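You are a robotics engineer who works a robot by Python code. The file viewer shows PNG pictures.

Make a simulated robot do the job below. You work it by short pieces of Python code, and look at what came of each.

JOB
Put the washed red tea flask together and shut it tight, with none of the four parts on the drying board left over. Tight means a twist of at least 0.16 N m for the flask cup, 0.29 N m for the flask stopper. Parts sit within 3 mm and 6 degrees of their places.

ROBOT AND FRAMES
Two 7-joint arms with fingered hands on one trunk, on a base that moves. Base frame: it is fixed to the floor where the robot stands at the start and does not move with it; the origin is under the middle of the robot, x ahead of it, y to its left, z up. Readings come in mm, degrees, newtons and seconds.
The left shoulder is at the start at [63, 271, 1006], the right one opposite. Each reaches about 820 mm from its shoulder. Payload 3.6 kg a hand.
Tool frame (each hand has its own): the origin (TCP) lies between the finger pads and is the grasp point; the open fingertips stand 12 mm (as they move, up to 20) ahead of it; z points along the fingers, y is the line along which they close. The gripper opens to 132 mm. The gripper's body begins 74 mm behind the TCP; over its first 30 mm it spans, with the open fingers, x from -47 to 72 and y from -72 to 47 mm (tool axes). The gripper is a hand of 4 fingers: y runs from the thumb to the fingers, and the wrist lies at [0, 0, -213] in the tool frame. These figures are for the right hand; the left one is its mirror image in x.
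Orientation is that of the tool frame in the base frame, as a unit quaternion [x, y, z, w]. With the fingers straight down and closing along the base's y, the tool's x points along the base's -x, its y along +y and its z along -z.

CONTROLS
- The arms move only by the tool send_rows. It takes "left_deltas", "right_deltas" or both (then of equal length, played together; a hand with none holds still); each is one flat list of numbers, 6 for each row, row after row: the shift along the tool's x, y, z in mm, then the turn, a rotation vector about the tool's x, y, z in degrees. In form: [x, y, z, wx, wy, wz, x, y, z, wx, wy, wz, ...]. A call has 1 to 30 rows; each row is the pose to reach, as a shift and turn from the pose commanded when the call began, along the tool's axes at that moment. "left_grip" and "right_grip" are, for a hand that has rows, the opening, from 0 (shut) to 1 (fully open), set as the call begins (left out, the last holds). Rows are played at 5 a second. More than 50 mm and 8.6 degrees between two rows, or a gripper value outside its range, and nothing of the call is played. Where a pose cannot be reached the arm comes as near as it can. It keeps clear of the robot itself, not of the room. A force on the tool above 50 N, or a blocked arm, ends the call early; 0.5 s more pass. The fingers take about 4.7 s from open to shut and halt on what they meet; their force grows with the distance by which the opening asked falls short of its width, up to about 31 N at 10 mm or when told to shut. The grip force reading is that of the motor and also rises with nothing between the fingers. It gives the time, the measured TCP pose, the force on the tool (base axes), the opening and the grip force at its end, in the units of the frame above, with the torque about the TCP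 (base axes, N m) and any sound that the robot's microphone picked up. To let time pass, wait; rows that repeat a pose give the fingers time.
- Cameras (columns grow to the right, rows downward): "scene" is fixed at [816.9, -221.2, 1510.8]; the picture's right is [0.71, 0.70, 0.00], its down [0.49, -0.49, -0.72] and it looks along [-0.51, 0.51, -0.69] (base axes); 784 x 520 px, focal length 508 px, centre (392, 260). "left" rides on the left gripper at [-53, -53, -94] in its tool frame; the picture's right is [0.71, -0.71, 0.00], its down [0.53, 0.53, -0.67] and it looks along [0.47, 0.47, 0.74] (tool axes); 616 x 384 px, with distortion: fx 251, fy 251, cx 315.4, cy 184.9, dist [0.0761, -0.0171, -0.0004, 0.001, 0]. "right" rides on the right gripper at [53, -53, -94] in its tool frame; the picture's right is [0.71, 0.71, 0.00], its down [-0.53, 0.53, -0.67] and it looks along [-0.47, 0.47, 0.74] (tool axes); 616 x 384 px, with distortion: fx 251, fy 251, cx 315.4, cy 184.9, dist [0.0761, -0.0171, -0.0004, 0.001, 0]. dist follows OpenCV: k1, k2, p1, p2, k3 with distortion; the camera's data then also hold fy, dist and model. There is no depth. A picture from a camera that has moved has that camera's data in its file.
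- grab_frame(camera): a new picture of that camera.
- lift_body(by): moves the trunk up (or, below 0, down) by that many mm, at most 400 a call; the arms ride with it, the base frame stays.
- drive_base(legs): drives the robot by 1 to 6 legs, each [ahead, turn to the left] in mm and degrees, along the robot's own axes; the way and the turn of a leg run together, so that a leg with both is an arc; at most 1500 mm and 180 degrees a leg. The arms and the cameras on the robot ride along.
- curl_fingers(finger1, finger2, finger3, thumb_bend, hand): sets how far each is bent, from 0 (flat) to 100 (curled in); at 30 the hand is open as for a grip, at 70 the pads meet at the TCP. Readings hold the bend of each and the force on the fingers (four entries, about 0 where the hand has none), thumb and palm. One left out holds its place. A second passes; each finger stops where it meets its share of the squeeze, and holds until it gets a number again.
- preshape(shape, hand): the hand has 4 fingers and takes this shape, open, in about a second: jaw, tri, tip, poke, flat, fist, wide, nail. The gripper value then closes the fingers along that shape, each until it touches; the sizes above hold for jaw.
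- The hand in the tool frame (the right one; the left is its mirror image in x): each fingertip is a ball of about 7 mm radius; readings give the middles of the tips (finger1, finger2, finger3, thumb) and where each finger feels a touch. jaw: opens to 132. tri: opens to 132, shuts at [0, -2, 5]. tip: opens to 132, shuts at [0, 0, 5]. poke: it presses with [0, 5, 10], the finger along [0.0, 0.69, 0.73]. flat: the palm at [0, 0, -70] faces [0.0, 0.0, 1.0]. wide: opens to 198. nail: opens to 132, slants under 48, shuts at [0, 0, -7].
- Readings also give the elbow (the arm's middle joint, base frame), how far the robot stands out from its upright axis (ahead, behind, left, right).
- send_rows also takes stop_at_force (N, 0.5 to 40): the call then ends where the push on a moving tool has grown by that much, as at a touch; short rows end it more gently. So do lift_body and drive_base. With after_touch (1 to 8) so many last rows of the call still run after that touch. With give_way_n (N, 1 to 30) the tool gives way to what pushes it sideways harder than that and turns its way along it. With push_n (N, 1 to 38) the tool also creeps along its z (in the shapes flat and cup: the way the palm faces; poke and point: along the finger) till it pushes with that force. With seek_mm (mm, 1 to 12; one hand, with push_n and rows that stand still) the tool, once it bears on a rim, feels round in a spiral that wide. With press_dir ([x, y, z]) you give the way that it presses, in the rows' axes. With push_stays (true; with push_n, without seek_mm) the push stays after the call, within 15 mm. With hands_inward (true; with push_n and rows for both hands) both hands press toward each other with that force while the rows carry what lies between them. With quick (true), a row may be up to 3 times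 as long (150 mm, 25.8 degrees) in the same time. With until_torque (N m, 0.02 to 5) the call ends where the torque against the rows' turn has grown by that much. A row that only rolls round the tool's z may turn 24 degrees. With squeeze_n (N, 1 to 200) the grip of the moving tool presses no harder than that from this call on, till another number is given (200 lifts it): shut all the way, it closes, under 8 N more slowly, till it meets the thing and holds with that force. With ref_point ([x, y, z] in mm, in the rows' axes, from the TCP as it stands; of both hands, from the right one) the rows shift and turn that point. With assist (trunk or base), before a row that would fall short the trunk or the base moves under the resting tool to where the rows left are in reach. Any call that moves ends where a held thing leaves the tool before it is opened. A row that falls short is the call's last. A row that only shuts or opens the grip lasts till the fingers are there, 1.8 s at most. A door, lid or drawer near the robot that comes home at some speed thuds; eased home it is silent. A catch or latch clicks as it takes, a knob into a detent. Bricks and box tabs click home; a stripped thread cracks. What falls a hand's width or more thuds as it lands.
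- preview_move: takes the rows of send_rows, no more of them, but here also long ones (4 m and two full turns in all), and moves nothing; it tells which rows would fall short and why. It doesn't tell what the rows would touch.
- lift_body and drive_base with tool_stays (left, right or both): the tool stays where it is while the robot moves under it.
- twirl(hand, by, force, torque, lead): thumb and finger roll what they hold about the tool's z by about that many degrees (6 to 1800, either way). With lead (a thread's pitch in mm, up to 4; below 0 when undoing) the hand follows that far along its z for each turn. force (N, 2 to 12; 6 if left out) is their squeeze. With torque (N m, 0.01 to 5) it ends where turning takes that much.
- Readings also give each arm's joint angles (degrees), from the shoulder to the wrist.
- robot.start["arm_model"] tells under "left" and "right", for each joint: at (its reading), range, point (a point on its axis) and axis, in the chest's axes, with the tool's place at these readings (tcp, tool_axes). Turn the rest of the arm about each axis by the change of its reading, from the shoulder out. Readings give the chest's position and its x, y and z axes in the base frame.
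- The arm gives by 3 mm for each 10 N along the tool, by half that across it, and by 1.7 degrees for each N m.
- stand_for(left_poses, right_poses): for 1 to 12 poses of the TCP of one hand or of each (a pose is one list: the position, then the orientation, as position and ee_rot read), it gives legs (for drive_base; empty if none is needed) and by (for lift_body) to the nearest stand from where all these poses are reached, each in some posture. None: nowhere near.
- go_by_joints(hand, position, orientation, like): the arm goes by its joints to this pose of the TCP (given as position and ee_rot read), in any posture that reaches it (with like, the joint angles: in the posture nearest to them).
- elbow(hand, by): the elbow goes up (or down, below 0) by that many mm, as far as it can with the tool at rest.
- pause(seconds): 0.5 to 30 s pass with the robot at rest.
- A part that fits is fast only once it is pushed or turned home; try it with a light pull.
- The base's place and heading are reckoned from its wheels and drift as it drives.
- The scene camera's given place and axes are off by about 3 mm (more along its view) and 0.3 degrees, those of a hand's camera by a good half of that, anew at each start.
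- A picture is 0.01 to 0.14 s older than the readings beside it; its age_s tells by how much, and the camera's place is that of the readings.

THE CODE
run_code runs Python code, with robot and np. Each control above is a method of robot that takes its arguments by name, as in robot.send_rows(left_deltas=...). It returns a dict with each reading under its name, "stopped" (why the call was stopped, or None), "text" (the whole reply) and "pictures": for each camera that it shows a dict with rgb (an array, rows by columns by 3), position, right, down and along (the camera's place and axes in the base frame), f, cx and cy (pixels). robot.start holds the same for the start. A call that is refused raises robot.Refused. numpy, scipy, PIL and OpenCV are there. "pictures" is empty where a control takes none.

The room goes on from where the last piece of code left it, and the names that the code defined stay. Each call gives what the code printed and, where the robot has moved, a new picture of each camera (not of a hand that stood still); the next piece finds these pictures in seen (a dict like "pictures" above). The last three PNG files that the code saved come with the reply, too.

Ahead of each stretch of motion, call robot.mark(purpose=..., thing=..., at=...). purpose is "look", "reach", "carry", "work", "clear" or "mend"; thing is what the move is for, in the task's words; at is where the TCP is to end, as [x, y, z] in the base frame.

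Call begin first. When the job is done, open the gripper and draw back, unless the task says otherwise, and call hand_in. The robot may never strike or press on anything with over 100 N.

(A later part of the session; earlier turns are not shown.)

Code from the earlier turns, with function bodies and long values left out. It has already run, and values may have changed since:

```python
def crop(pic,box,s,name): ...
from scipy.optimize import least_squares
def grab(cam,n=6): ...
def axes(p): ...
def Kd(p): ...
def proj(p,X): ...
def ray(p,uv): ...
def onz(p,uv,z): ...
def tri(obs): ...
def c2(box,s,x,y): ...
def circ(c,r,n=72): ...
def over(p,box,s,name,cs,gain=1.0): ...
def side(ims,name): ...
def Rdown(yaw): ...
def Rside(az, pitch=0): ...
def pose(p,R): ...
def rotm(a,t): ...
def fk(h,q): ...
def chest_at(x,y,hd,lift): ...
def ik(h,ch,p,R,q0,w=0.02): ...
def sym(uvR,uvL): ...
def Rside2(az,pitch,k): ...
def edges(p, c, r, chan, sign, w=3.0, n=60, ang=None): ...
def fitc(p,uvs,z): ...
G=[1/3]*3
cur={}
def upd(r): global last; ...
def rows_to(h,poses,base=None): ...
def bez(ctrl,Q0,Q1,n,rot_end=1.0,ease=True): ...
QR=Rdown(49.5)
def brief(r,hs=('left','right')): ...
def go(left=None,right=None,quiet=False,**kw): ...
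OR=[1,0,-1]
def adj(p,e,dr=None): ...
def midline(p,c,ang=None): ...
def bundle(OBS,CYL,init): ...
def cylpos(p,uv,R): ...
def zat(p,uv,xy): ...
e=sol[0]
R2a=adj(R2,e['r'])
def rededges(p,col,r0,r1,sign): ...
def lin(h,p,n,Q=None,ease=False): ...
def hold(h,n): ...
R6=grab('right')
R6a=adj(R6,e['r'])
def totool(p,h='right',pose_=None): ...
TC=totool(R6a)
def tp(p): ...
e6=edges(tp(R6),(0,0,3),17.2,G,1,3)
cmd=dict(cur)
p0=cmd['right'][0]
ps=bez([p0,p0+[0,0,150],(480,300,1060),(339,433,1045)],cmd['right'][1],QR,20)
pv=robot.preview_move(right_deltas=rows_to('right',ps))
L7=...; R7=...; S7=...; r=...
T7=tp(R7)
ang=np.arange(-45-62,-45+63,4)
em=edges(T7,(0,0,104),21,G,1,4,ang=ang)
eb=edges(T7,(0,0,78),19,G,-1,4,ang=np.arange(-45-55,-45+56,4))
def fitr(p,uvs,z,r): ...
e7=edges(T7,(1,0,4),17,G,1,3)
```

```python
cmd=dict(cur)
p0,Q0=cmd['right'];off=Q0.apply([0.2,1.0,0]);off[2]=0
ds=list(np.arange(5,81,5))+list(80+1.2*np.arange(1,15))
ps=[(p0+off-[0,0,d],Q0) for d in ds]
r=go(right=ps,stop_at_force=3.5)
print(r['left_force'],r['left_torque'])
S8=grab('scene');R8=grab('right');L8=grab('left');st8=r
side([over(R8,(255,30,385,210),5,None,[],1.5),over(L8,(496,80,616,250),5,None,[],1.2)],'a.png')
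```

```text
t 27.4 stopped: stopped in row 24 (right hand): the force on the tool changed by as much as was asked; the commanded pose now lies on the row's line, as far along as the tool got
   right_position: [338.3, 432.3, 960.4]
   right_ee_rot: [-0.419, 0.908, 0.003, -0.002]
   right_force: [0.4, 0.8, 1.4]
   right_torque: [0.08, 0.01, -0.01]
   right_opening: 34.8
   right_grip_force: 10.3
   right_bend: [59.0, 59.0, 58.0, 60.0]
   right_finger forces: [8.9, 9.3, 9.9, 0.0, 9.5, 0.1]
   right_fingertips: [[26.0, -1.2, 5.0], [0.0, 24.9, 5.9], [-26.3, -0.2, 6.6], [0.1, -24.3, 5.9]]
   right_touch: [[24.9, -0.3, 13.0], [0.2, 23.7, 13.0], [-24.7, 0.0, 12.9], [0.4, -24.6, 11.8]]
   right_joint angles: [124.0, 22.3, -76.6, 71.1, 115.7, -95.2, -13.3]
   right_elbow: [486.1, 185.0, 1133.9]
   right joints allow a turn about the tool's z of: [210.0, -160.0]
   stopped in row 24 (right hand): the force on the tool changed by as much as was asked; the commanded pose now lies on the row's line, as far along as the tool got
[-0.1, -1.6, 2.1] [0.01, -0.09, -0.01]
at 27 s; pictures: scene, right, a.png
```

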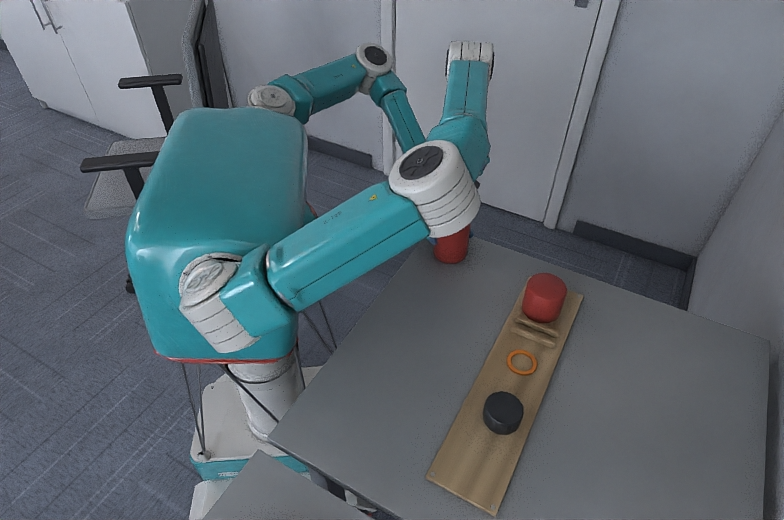

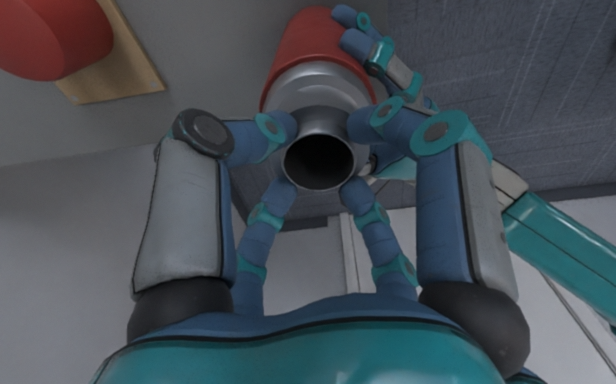

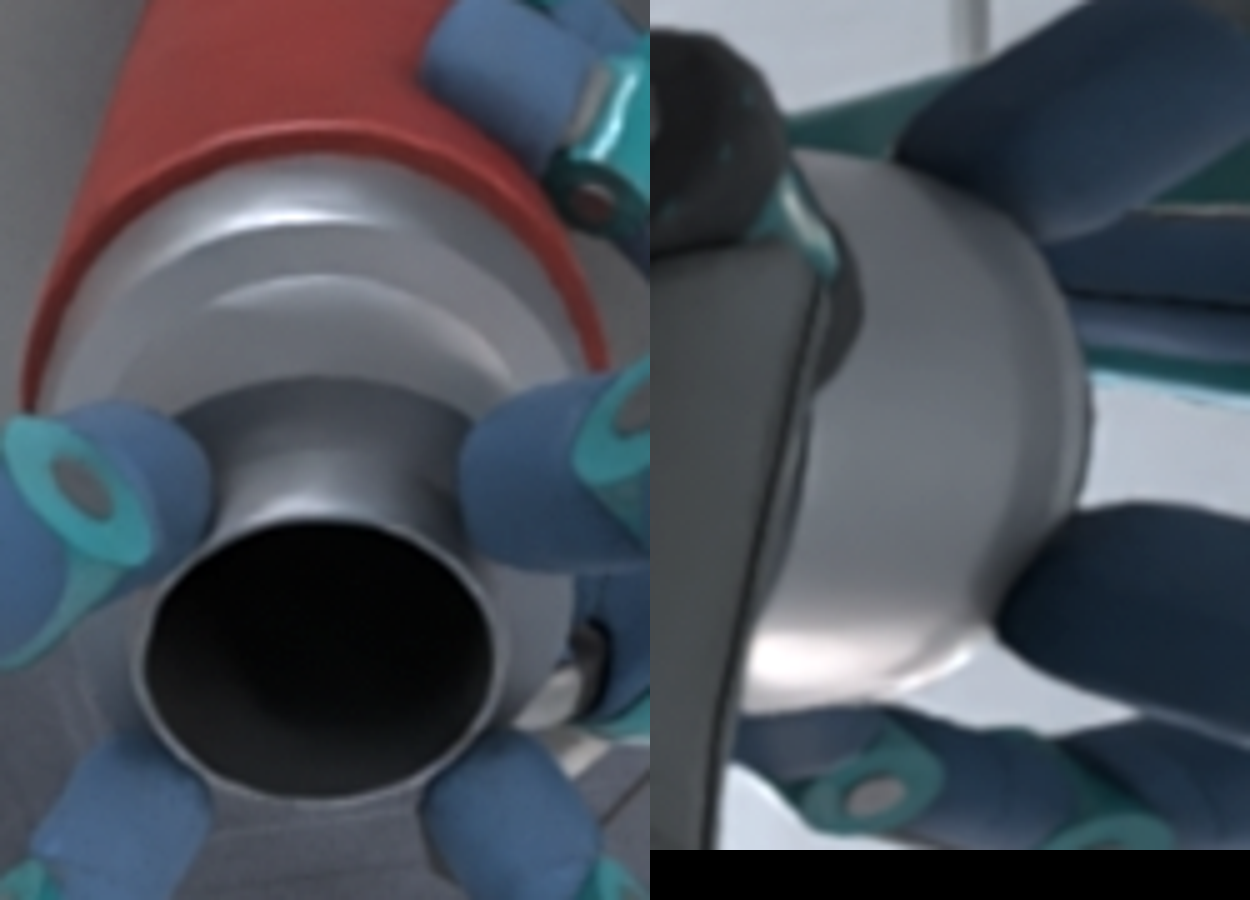

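```python
cmd=dict(cur);SEAT=cur['right']
p0,Q0=cmd['right']
robot.mark(purpose='clear',thing='tea strainer',at=[float(v) for v in p0+[0,0,20]])
r=go(right=[(p0,Q0),(p0+[0,0,1],Q0),(p0+[0,0,7],Q0),(p0+[0,0,20],Q0)],right_grip=0.48,quiet=True)
R9=grab('right');L9=grab('left');st9=r;pose9=cur['right']
cmd=dict(cur);p0,Q0=cmd['right']
ps=bez([p0,p0+[40,-20,25],(612.5,305,960),(612.5,305,800)],Q0,QR,16)
robot.mark(purpose='reach',thing='sealing ring',at=[612.5,305,776])
r=go(right=ps)
S10=grab('scene');R10=grab('right');L10=grab('left');st10=r;pose10=cur['right']
side([over(R9,(245,30,395,210),5,None,[],1.5),over(R10,(245,50,395,230),5,None,[],1.3)],'a.png')
side([over(S10,(420,155,500,235),8,None,[],1.3),over(L10,(215,0,335,80),8,None,[],1.5)],'b.png')
```

```text
t 33.0 stopped: None
   right_position: [615.9, 303.8, 802.7]
   right_ee_rot: [-0.419, 0.908, 0.0, 0.003]
   right_force: [1.0, -0.2, -0.7]
   right_torque: [0.0, 0.0, 0.01]
   right_opening: 63.8
   right_grip_force: 0.0
   right_bend: [51.0, 51.0, 51.0, 51.0]
   right_finger forces: [0.0, 0.1, 0.0, 0.1, 0.0, 0.1]
   right_fingertips: [[38.0, -0.2, 4.0], [0.9, 37.7, 5.4], [-37.8, -0.1, 5.7], [-0.2, -38.5, 5.4]]
   right_joint angles: [96.7, 61.0, -82.0, 94.5, 99.8, -83.7, -36.9]
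   right_elbow: [648.3, 18.4, 1046.5]
   right joints allow a turn about the tool's z of: [210.0, -130.0]
at 33 s; pictures: scene, right, a.png, b.png
```

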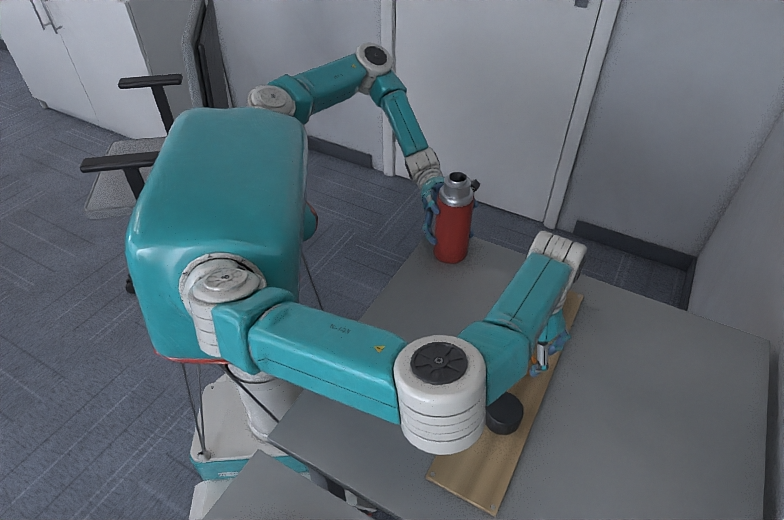

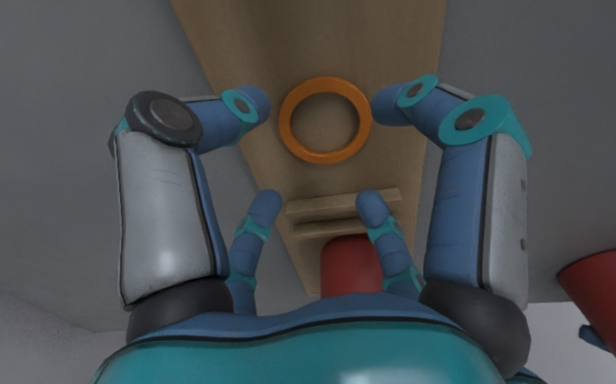

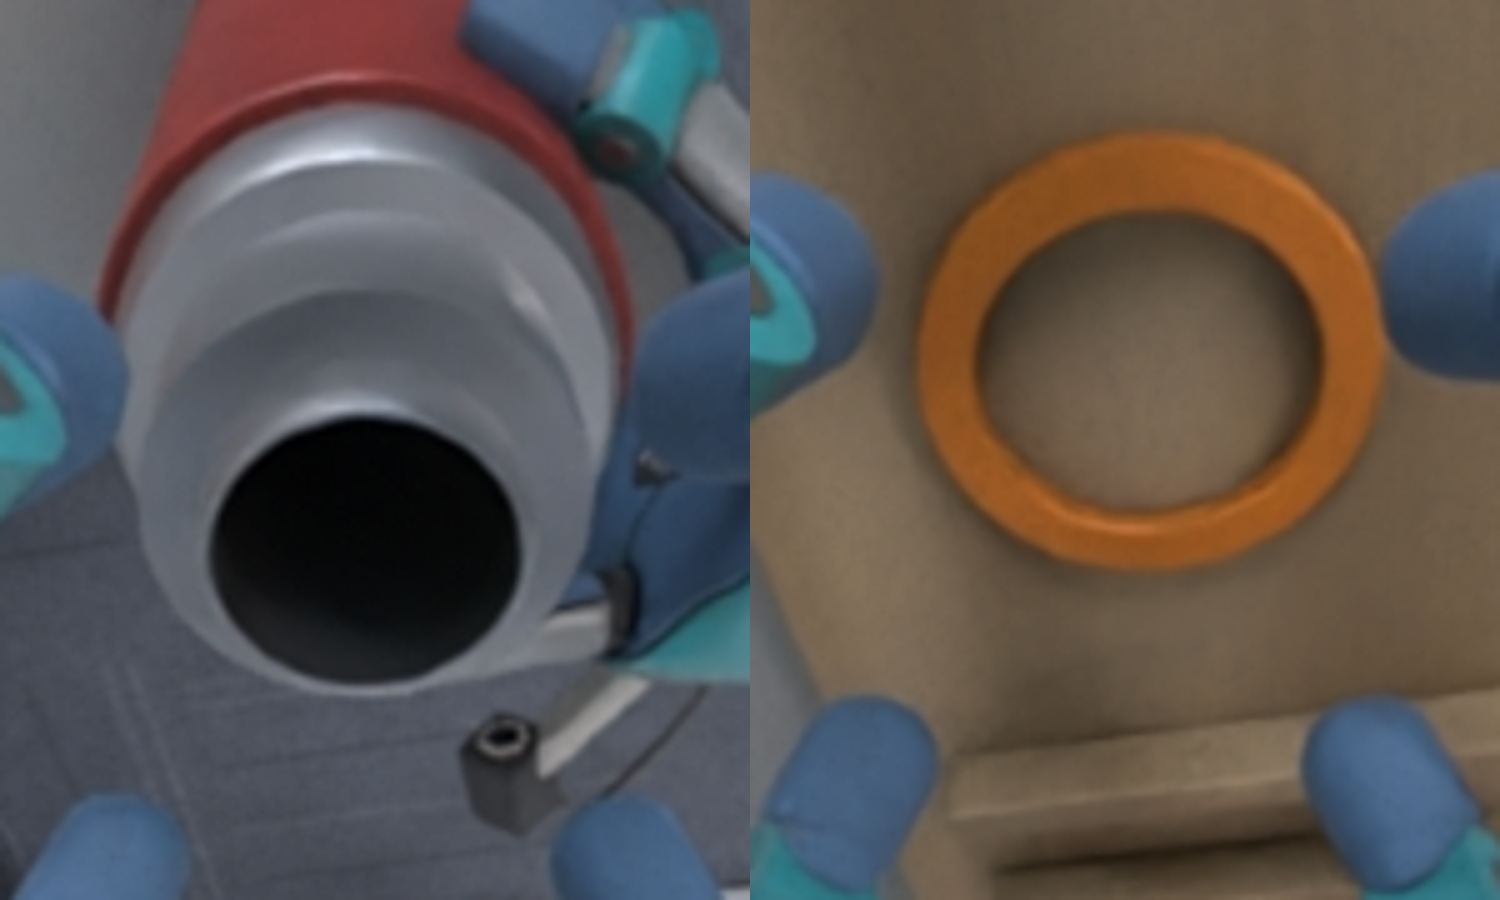

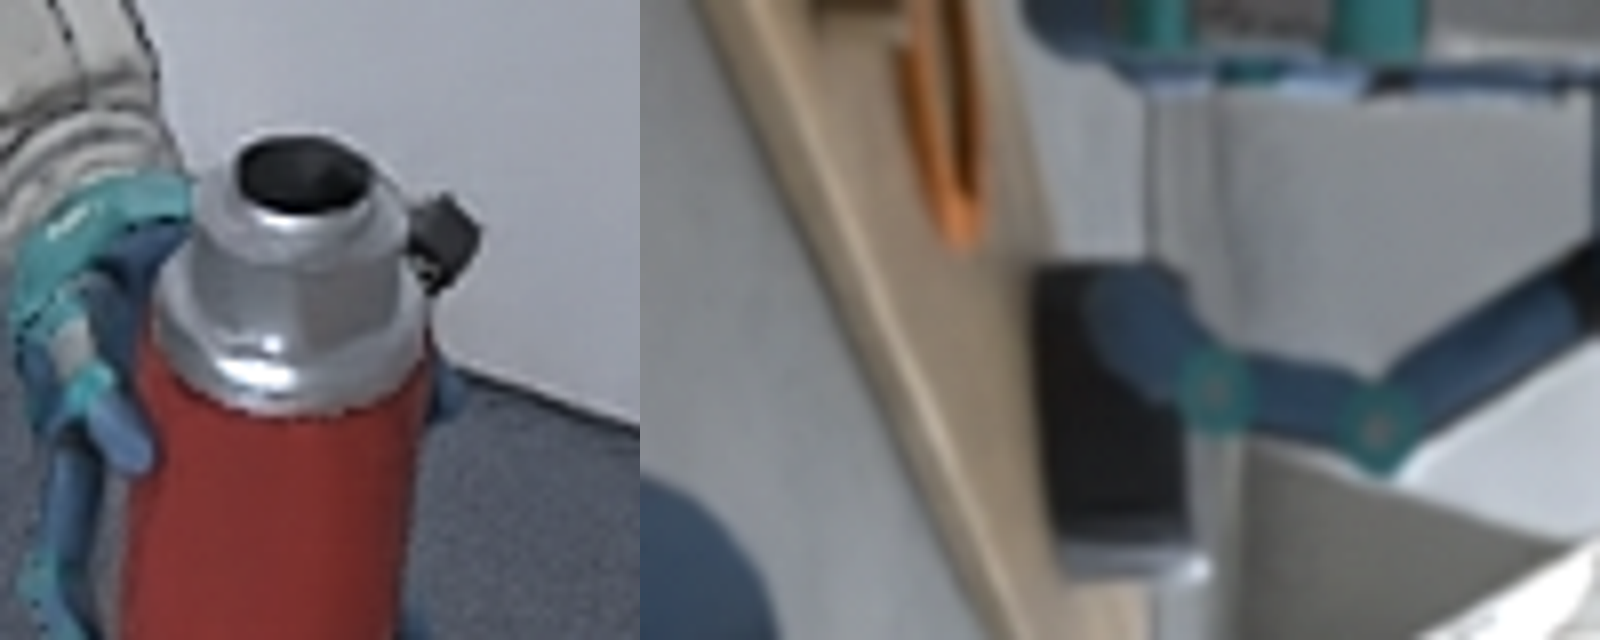

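```python
def wp(p,pose_):
    p0,Q0=pose_;q=dict(TC);q['rgb']=p['rgb'];q['position']=p0+Q0.apply(TC['position']);q['right'],q['down'],q['along']=Q0.apply(axes(TC));return q
def ringfit(p,c,ztop,near=-85,half=65):
    n=np.arange(near-half,near+half+1,5);f=n+180
    E=[edges(p,c,26,OR,-1,5,ang=n),edges(p,c,25.5,OR,-1,5,ang=f),edges(p,c,19,OR,1,5,ang=n),edges(p,c,18,OR,1,5,ang=f)]
    def res(x):
        zz=[ztop-x[4],ztop,ztop,ztop-x[4]];rr=[x[2],x[2],x[3],x[3]]
        return np.concatenate([np.linalg.norm(onz(p,E[i],zz[i])[:,:2]-x[:2],axis=1)-rr[i] for i in range(4)])
    s=least_squares(res,[c[0],c[1],25,19,3],loss='soft_l1',f_scale=.3);return s.x,np.median(np.abs(s.fun))
W10=wp(R10,pose10)
for z in(762,765,768,771):
    print(z,ringfit(W10,onz(W10,[(325,123)],z)[0],z),ringfit(R2a,onz(R2a,[(341.5,236.5)],z)[0],z))
W9=wp(R9,pose9);e9=edges(W9,onz(W9,[(317.5,142)],957)[0],17,G,1,3)
for z in(954,957,960):print(z,fitc(W9,e9,z),pose9[0])
print(onz(W10,[(286,203),(398,189)],763))
```

```text
762 (array([610.33, 302.82,  27.53,  20.59,   2.52]), np.float64(0.11763537720631412)) (array([609.98, 316.22,  26.4 ,  20.33,   3.36]), np.float64(0.2721496558171115))
765 (array([610.55, 301.21,  26.9 ,  20.19,   2.67]), np.float64(0.1278459037557802)) (array([610.86, 312.18,  26.03,  20.04,   3.3 ]), np.float64(0.2699497093466743))
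768 (array([610.8 , 299.54,  26.29,  19.69,   2.52]), np.float64(0.10959826646110926)) (array([611.7 , 308.11,  25.7 ,  19.76,   3.21]), np.float64(0.2701858890297526))
771 (array([611.03, 297.9 ,  25.66,  19.27,   2.52]), np.float64(0.11093116838411632)) (array([612.54, 304.06,  25.37,  19.46,   3.14]), np.float64(0.26491295251857494))
954 (array([334.46, 433.19,  17.18]), np.float64(0.06), 60) [336.5 432.4 979.7]
957 (array([334.66, 431.29,  16.74]), np.float64(0.06), 60) [336.5 432.4 979.7]
960 (array([334.87, 429.38,  16.31]), np.float64(0.06), 60) [336.5 432.4 979.7]
[[632.75 369.89 763.  ]
 [552.4  347.86 763.  ]]
at 33 s; pictures: none, as the robot has not moved
```

```python
cmd=dict(cur);p0,Q0=cmd['right']
ps=[(np.array([613,301,798.]),QR),(np.array([611,298.7,793.]),QR),(np.array([611,298.7,788.5]),QR)]+[(np.array([611,298.7,786-1.2*i]),QR) for i in range(15)]
r=go(right=ps,stop_at_force=3.0)
R11=grab('right');L11=grab('left');pose11=cur['right']
W=wp(R11,pose11);z=pose11[0][2]-9
print(ringfit(W,onz(W,[(318,152)],z)[0],z),pose11[0])
side([over(R11,(225,70,415,250),5,None,[],1.4),over(L11,(215,0,335,80),6,None,[],1.5)],'a.png')
```

```text
t 35.6 stopped: stopped in row 10 (right hand): the force on the tool changed by as much as was asked; the commanded pose now lies on the row's line, as far along as the tool got
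   right_position: [609.9, 300.5, 782.0]
   right_ee_rot: [-0.417, 0.909, 0.0, 0.0]
   right_force: [0.2, 0.5, 1.8]
   right_torque: [0.02, 0.0, -0.01]
   right_opening: 63.9
   right_grip_force: 0.0
   right_bend: [51.0, 51.0, 51.0, 51.0]
   right_finger forces: [0.0, 1.1, 0.3, 0.0, 0.1, 0.1]
   right_fingertips: [[38.0, -0.2, 4.0], [0.9, 37.7, 5.4], [-37.8, -0.1, 5.7], [-0.2, -38.5, 5.4]]
   right_touch: [-, [-0.2, 39.2, 13.2], [-38.5, -0.7, 12.9], -]
   right_joint angles: [95.4, 60.9, -84.0, 96.4, 98.7, -80.7, -35.2]
   right_elbow: [646.7, 15.6, 1039.0]
   right joints allow a turn about the tool's z of: [210.0, -130.0]
   stopped in row 10 (right hand): the force on the tool changed by as much as was asked; the commanded pose now lies on the row's line, as far along as the tool got
(array([611.14, 298.72,  25.43,  19.36,   3.17]), np.float64(0.10370093662867141)) [609.9 300.5 782. ]
at 36 s; pictures: scene, right, a.png
```

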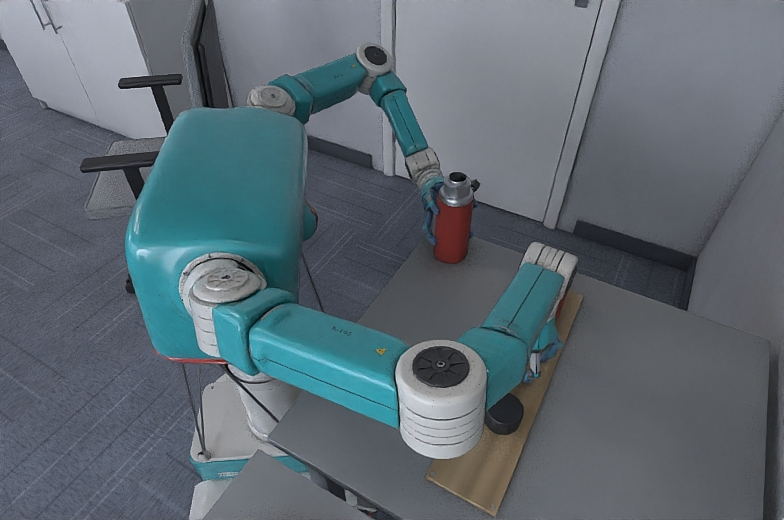

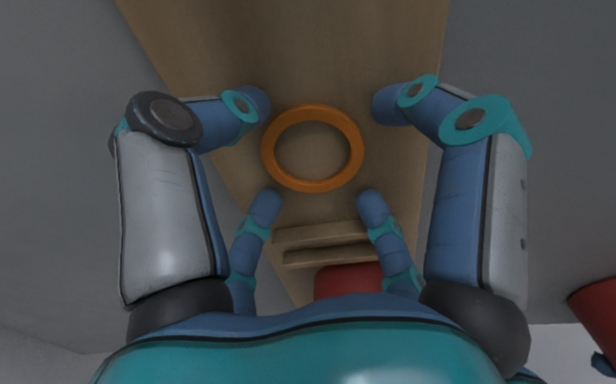

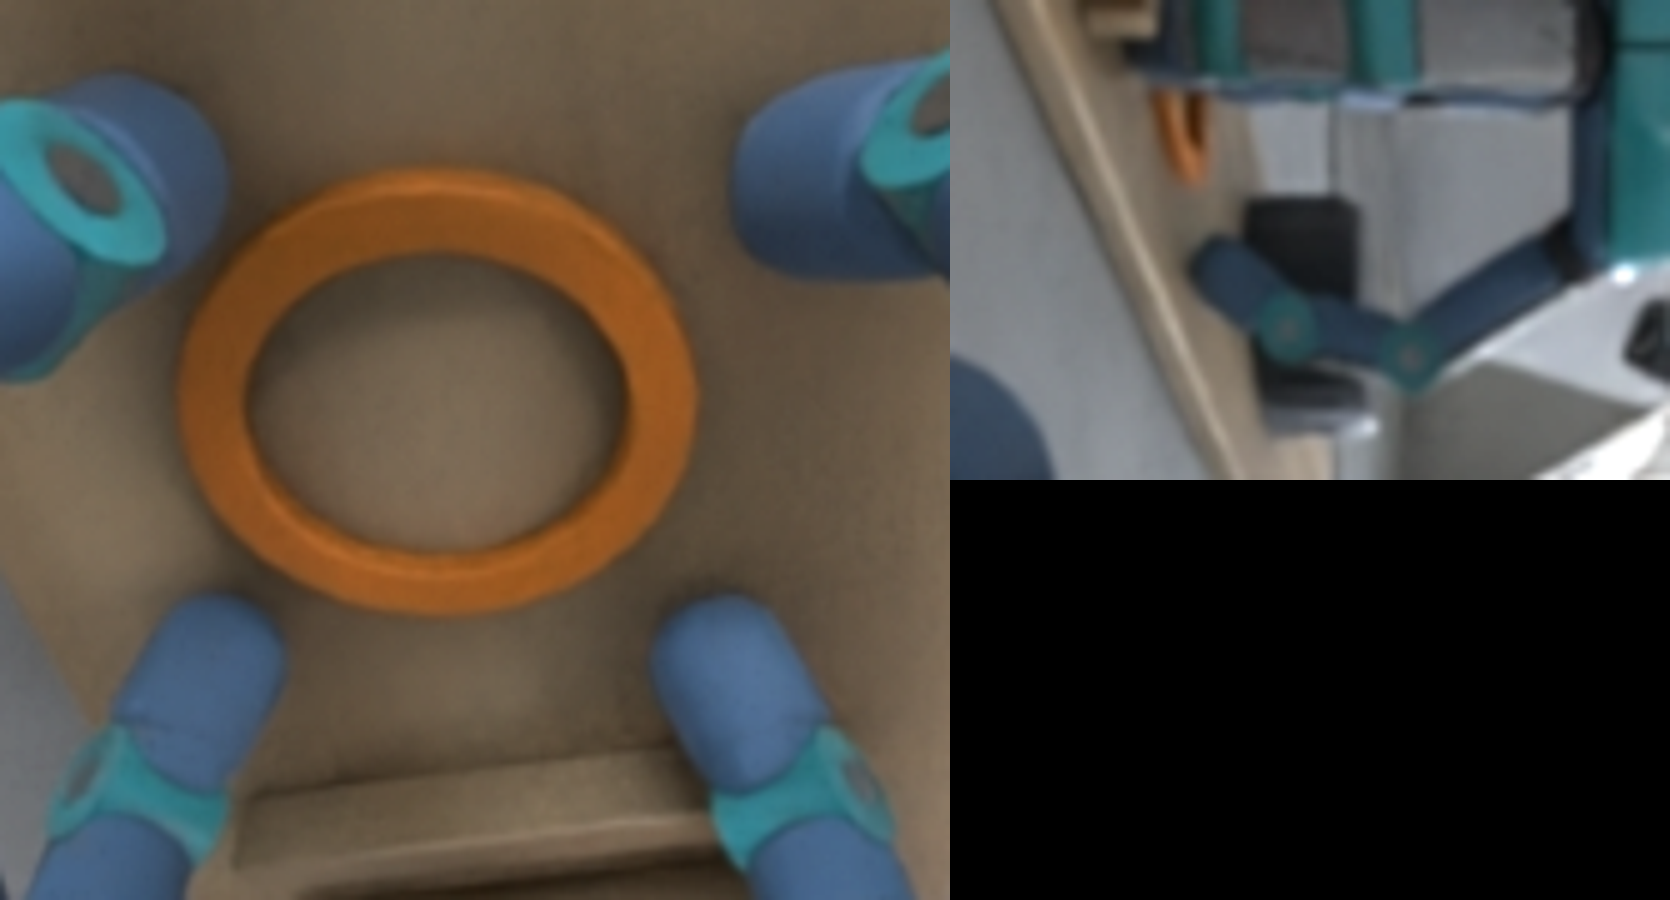

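```python
cmd=dict(cur);p0,Q0=cmd['right']
ps=[(p0+[2.7,-1.2,0],Q0)]*6
r=go(right=ps,right_grip=0.0,squeeze_n=5,push_n=3)
R12=grab('right');pose12=cur['right']
over(R12,(225,70,415,250),5,'a.png',[],1.4)
```

```text
t 37.4 stopped: None
   right_position: [613.3, 299.4, 782.8]
   right_ee_rot: [-0.417, 0.909, 0.0, 0.001]
   right_force: [0.5, 0.1, 4.9]
   right_mean force: [-0.18, 0.21, 2.78]
   right_torque: [0.06, 0.04, 0.0]
   right_opening: 41.7
   right_grip_force: 5.4
   right_bend: [59.0, 58.0, 58.0, 58.0]
   right_finger forces: [4.5, 5.3, 5.1, 0.1, 2.0, 0.0]
   right_fingertips: [[26.3, 0.0, 3.5], [0.8, 27.4, 4.4], [-26.6, 0.1, 4.7], [-0.4, -24.1, 4.6]]
   right_touch: [[25.3, -2.7, 10.9], [1.6, 24.5, 11.4], [-24.5, 1.5, 11.2], [-1.9, -24.0, 11.0]]
   right_joint angles: [95.4, 61.2, -83.9, 96.1, 98.8, -80.9, -35.7]
   right_elbow: [651.8, 15.7, 1037.9]
   right joints allow a turn about the tool's z of: [210.0, -130.0]
at 37 s; pictures: scene, right, a.png
```

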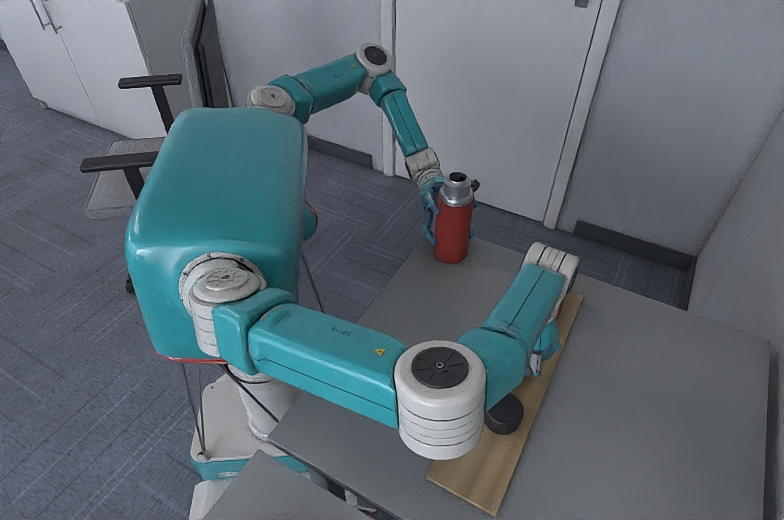

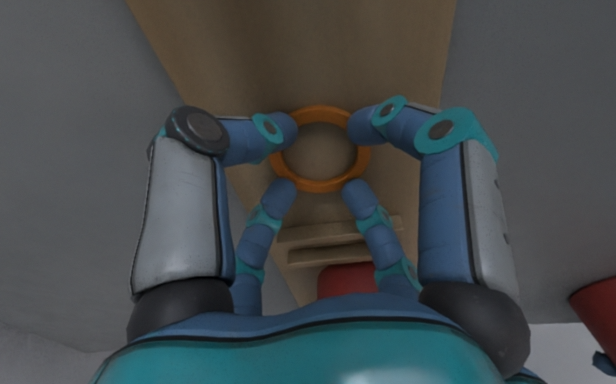

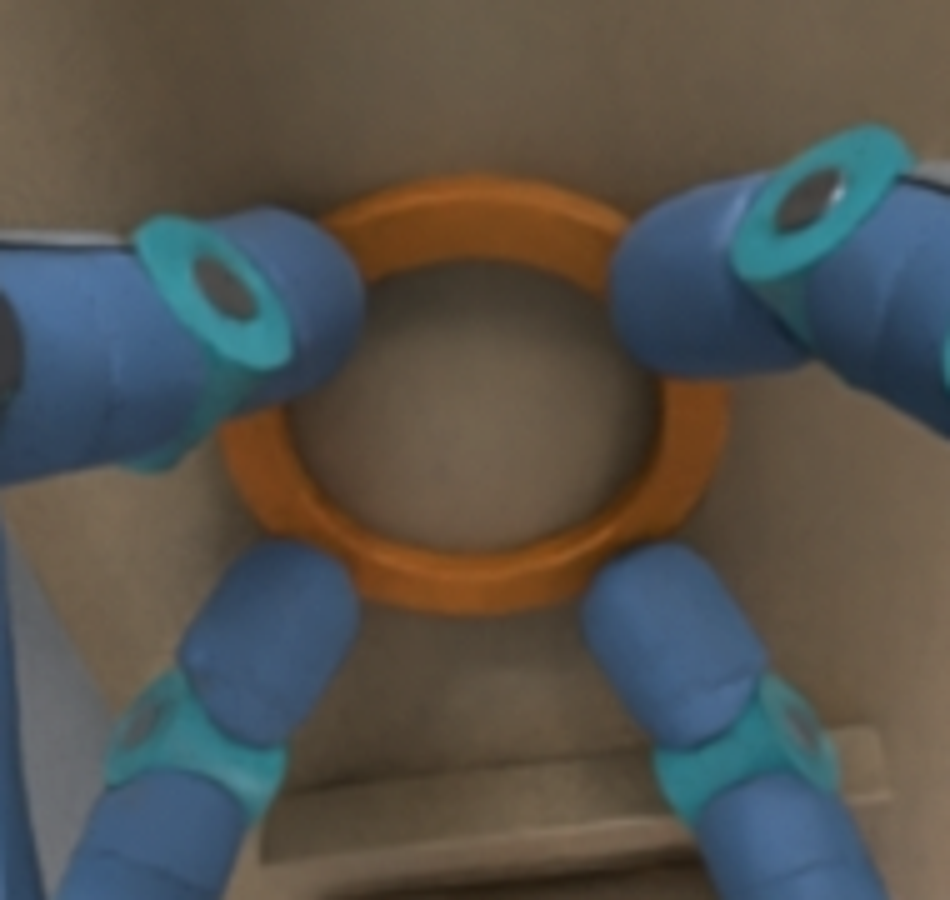

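```python
cmd=dict(cur);p0,Q0=cmd['right']
robot.mark(purpose='carry',thing='sealing ring',at=[338,432,961])
ps=[(p0+[0,0,d],Q0) for d in(3,9,17,25)]
r=go(right=ps)
R13=grab('right');L13=grab('left');pose13=cur['right']
side([over(R13,(225,70,415,250),5,None,[],1.4),over(L13,(215,0,335,80),6,None,[],1.5)],'a.png')
```

```text
t 38.6 stopped: None
   right_position: [613.1, 299.1, 806.0]
   right_ee_rot: [-0.417, 0.909, -0.001, 0.0]
   right_force: [0.3, -0.8, -0.6]
   right_torque: [-0.04, 0.02, 0.0]
   right_opening: 41.2
   right_grip_force: 4.4
   right_bend: [59.0, 58.0, 58.0, 58.0]
   right_finger forces: [3.9, 3.8, 3.9, 0.1, 1.9, 0.0]
   right_fingertips: [[26.3, 0.0, 3.5], [0.5, 26.8, 5.0], [-26.3, 0.6, 4.4], [-0.4, -24.1, 4.6]]
   right_touch: [[24.9, -3.1, 10.7], [1.8, 25.1, 11.0], [-24.3, 2.1, 10.5], [-2.2, -24.3, 10.4]]
   right_joint angles: [97.3, 61.8, -82.5, 95.9, 100.5, -83.6, -36.1]
   right_elbow: [652.2, 12.5, 1049.2]
   right joints allow a turn about the tool's z of: [210.0, -130.0]
at 39 s; pictures: scene, right, a.png
```

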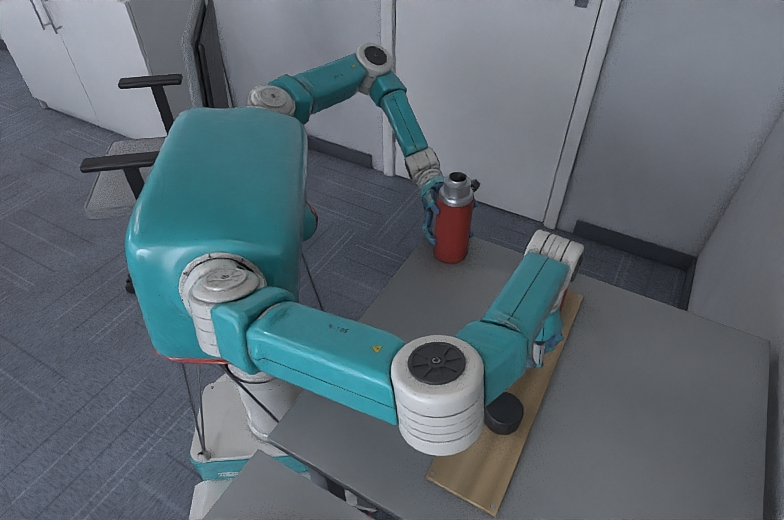

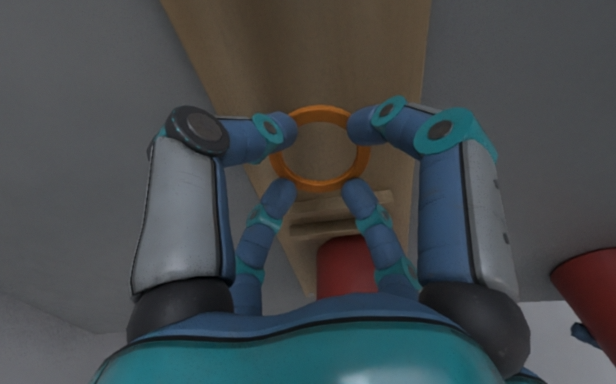

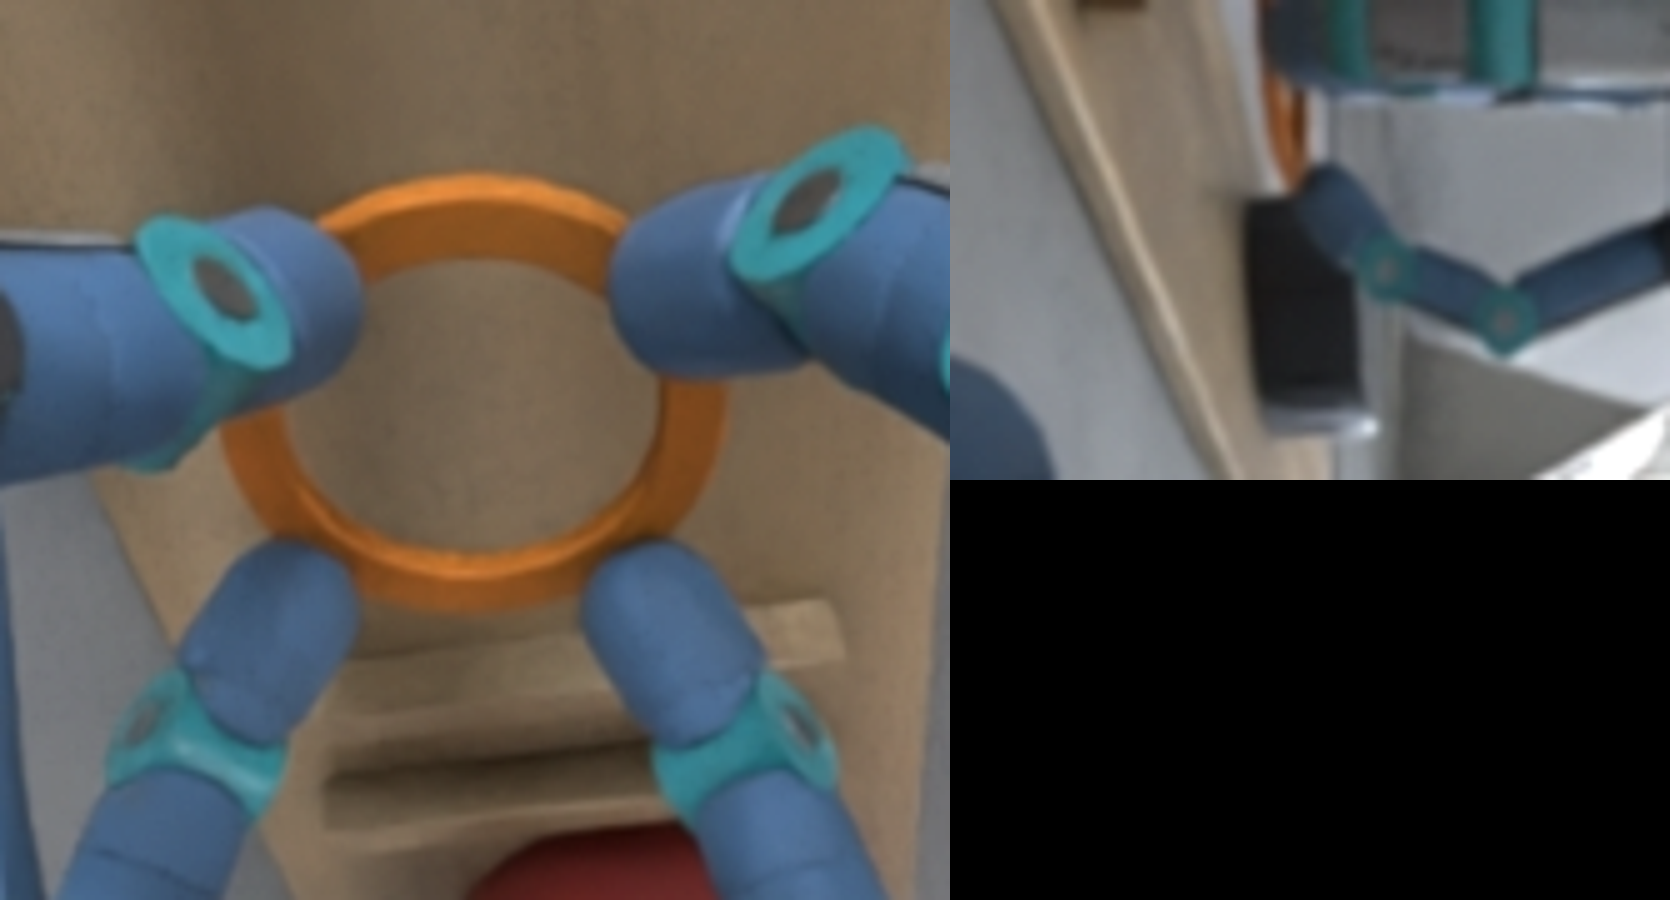

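```python
cmd=dict(cur);p0,Q0=cmd['right']
ps=bez([p0,p0+[0,0,130],(420,395,1020),(338,432.3,981)],Q0,QR,20)
r=go(right=ps)
R14=grab('right');L14=grab('left');pose14=cur['right']
side([over(R14,(225,50,415,230),5,None,[],1.4),over(L14,(496,80,616,250),5,None,[],1.2)],'a.png')
```

```text
t 43.1 stopped: None
   right_position: [337.5, 430.5, 980.2]
   right_ee_rot: [-0.42, 0.907, 0.002, -0.001]
   right_force: [-0.8, 0.2, -0.7]
   right_torque: [0.01, 0.01, 0.02]
   right_opening: 41.2
   right_grip_force: 4.8
   right_bend: [59.0, 58.0, 58.0, 58.0]
   right_finger forces: [3.8, 3.4, 3.6, 0.1, 1.9, 0.0]
   right_fingertips: [[26.3, 0.0, 3.5], [0.5, 26.8, 5.0], [-26.3, 0.6, 4.4], [-0.4, -24.1, 4.6]]
   right_touch: [[25.6, -1.4, 11.0], [1.7, 24.7, 10.6], [-25.2, 1.4, 12.4], [-2.4, -23.6, 10.8]]
   right_joint angles: [125.7, 22.0, -75.6, 68.5, 116.7, -97.6, -14.5]
   right_elbow: [478.4, 183.6, 1142.6]
   right joints allow a turn about the tool's z of: [210.0, -160.0]
at 43 s; pictures: scene, right, a.png
```

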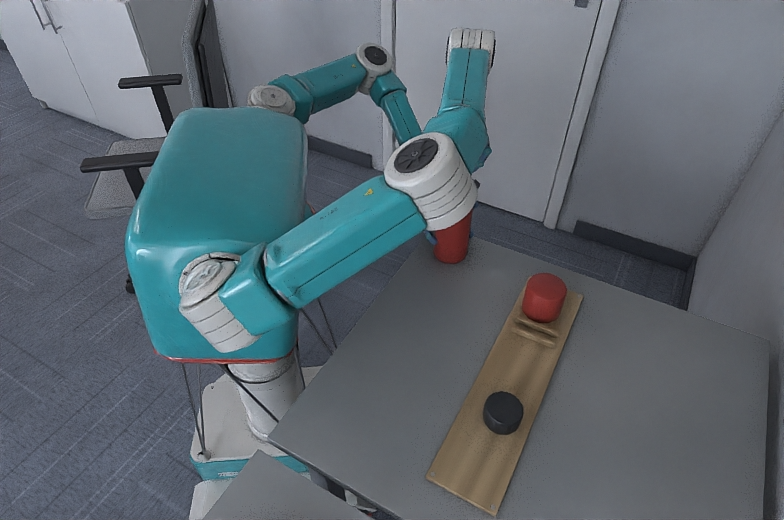

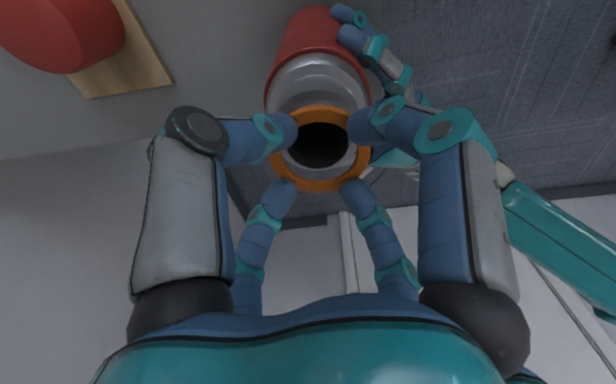

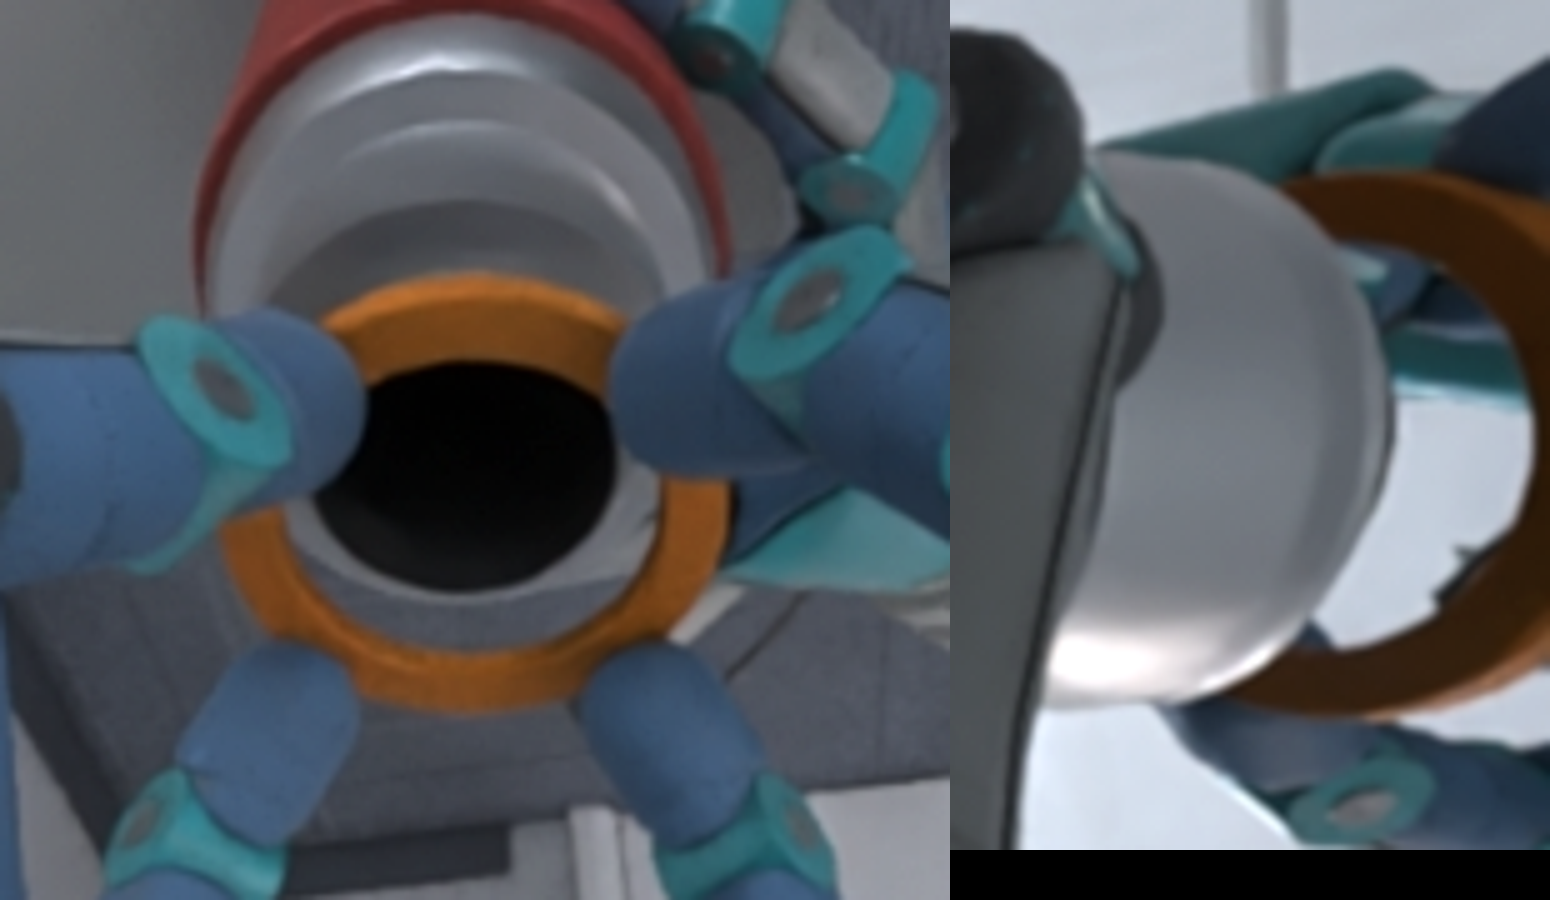

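```python
W=wp(R14,pose14);zt=pose14[0][2]
def ringfit2(p,c,ztop,th=3.2):
    near=-85.5
    n=np.arange(near-25,near+26,3);f=n+180;s=np.r_[np.arange(near+85,near+116,3),np.arange(near-115,near-84,3)]
    E=[edges(p,c,26,OR,-1,5,ang=n),edges(p,c,25.5,OR,-1,4,ang=np.r_[f,s]),edges(p,c,19,OR,1,4,ang=n),edges(p,c,18,OR,1,4,ang=np.arange(near+115,near+246,5))]
    def res(x):
        zz=[ztop-x[4],ztop,ztop,ztop-x[4]];rr=[x[2],x[2],x[3],x[3]]
        return np.concatenate([np.linalg.norm(onz(p,E[i],zz[i])[:,:2]-x[:2],axis=1)-rr[i] for i in range(4)])
    s=least_squares(res,[c[0],c[1],25,19,3],loss='soft_l1',f_scale=.3);return s.x,np.median(np.abs(s.fun))
for dz in(8.5,9.5,10.5): print('ring',dz,ringfit2(W,onz(W,[(319.5,153)],zt-dz)[0],zt-dz))
ec=edges(W,onz(W,[(317.5,142)],957)[0],16.8,G,1,3,ang=np.arange(5,195,4))
for z in(955,957,959):print('collar',z,fitc(W,ec,z),fitr(W,ec,z,16.8))
# flange near edge and red rim, against the seated picture R8
W8=wp(R8,SEAT)
for nm,Wx in(('R8',W8),('R9',W9),('R14',W)):
    ef=edges(Wx,(335.5,431,947),25.3,G,1,3,ang=np.arange(-115,-54,3))
    er=edges(Wx,(335.5,431,911),32.5,[1,-1,0],1,4,ang=np.arange(-160,-10,4))
    print(nm,'flange',fitr(Wx,ef,947,25.3),'red inner',fitc(Wx,er,911),fitr(Wx,er,911,32.3))
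print('R8 collar',fitc(W8,edges(W8,(336,431,957),16.8,G,1,3),957))
```

```text
ring 8.5 (array([335.27, 427.92,  25.18,  18.16,   1.77]), np.float64(0.1196016410113998))
ring 9.5 (array([335.17, 428.64,  25.42,  18.38,   1.86]), np.float64(0.11280495075484964))
ring 10.5 (array([335.1 , 429.37,  25.65,  18.58,   1.96]), np.float64(0.10584768508907949))
collar 955 (array([335.97, 432.11,  17.18]), np.float64(0.08), 47) (array([335.82, 432.56]), np.float64(0.18))
collar 957 (array([336.1 , 430.82,  16.89]), np.float64(0.08), 47) (array([336.06, 430.93]), np.float64(0.11))
collar 959 (array([336.22, 429.53,  16.6 ]), np.float64(0.08), 47) (array([336.3 , 429.28]), np.float64(0.08))
R8 flange (array([336.28, 431.22]), np.float64(0.05)) red inner (array([336.19, 431.97,  33.36]), np.float64(0.13), 38) (array([336.31, 430.68]), np.float64(0.26))
R9 flange (array([334.56, 431.34]), np.float64(0.06)) red inner (array([334.28, 432.  ,  33.1 ]), np.float64(0.13), 38) (array([334.41, 431.02]), np.float64(0.22))
R14 flange (array([336.12, 430.65]), np.float64(0.05)) red inner (array([336.03, 431.7 ,  33.41]), np.float64(0.22), 38) (array([336.12, 430.33]), np.float64(0.29))
R8 collar (array([336.39, 431.29,  16.81]), np.float64(0.08), 60)
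at 43 s; pictures: none, as the robot has not moved
```

```python
cmd=dict(cur);p0,Q0=cmd['right']
ds=[3,6]+list(6+1.2*np.arange(1,16))
ps=[(p0+[0.9,2.0,-d],Q0) for d in ds]
r=go(right=ps,stop_at_force=3.5)
R15=grab('right');L15=grab('left');pose15=cur['right']
side([over(R15,(225,50,415,230),5,None,[],1.4),over(L15,(496,80,616,250),5,None,[],1.2)],'a.png')
```

```text
t 45.2 stopped: stopped in row 8 (right hand): the force on the tool changed by as much as was asked; the commanded pose now lies on the row's line, as far along as the tool got
   right_position: [337.7, 433.2, 970.9]
   right_ee_rot: [-0.42, 0.907, 0.002, -0.002]
   right_force: [1.3, 0.0, 2.0]
   right_torque: [0.0, -0.03, 0.0]
   right_opening: 41.2
   right_grip_force: 4.3
   right_bend: [59.0, 58.0, 58.0, 58.0]
   right_finger forces: [4.5, 3.6, 3.7, 0.1, 2.7, 0.1]
   right_fingertips: [[26.3, 0.0, 3.5], [0.5, 26.8, 5.0], [-26.3, 0.6, 4.4], [-0.4, -24.1, 4.6]]
   right_touch: [[24.5, -2.7, 10.9], [1.3, 24.5, 11.3], [-25.4, 2.2, 12.5], [-2.8, -23.8, 10.7]]
   right_joint angles: [124.7, 21.8, -75.8, 68.9, 116.0, -96.9, -14.4]
   right_elbow: [482.3, 185.3, 1138.3]
   right joints allow a turn about the tool's z of: [210.0, -160.0]
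   stopped in row 8 (right hand): the force on the tool changed by as much as was asked; the commanded pose now lies on the row's line, as far along as the tool got
at 45 s; pictures: scene, right, a.png
```

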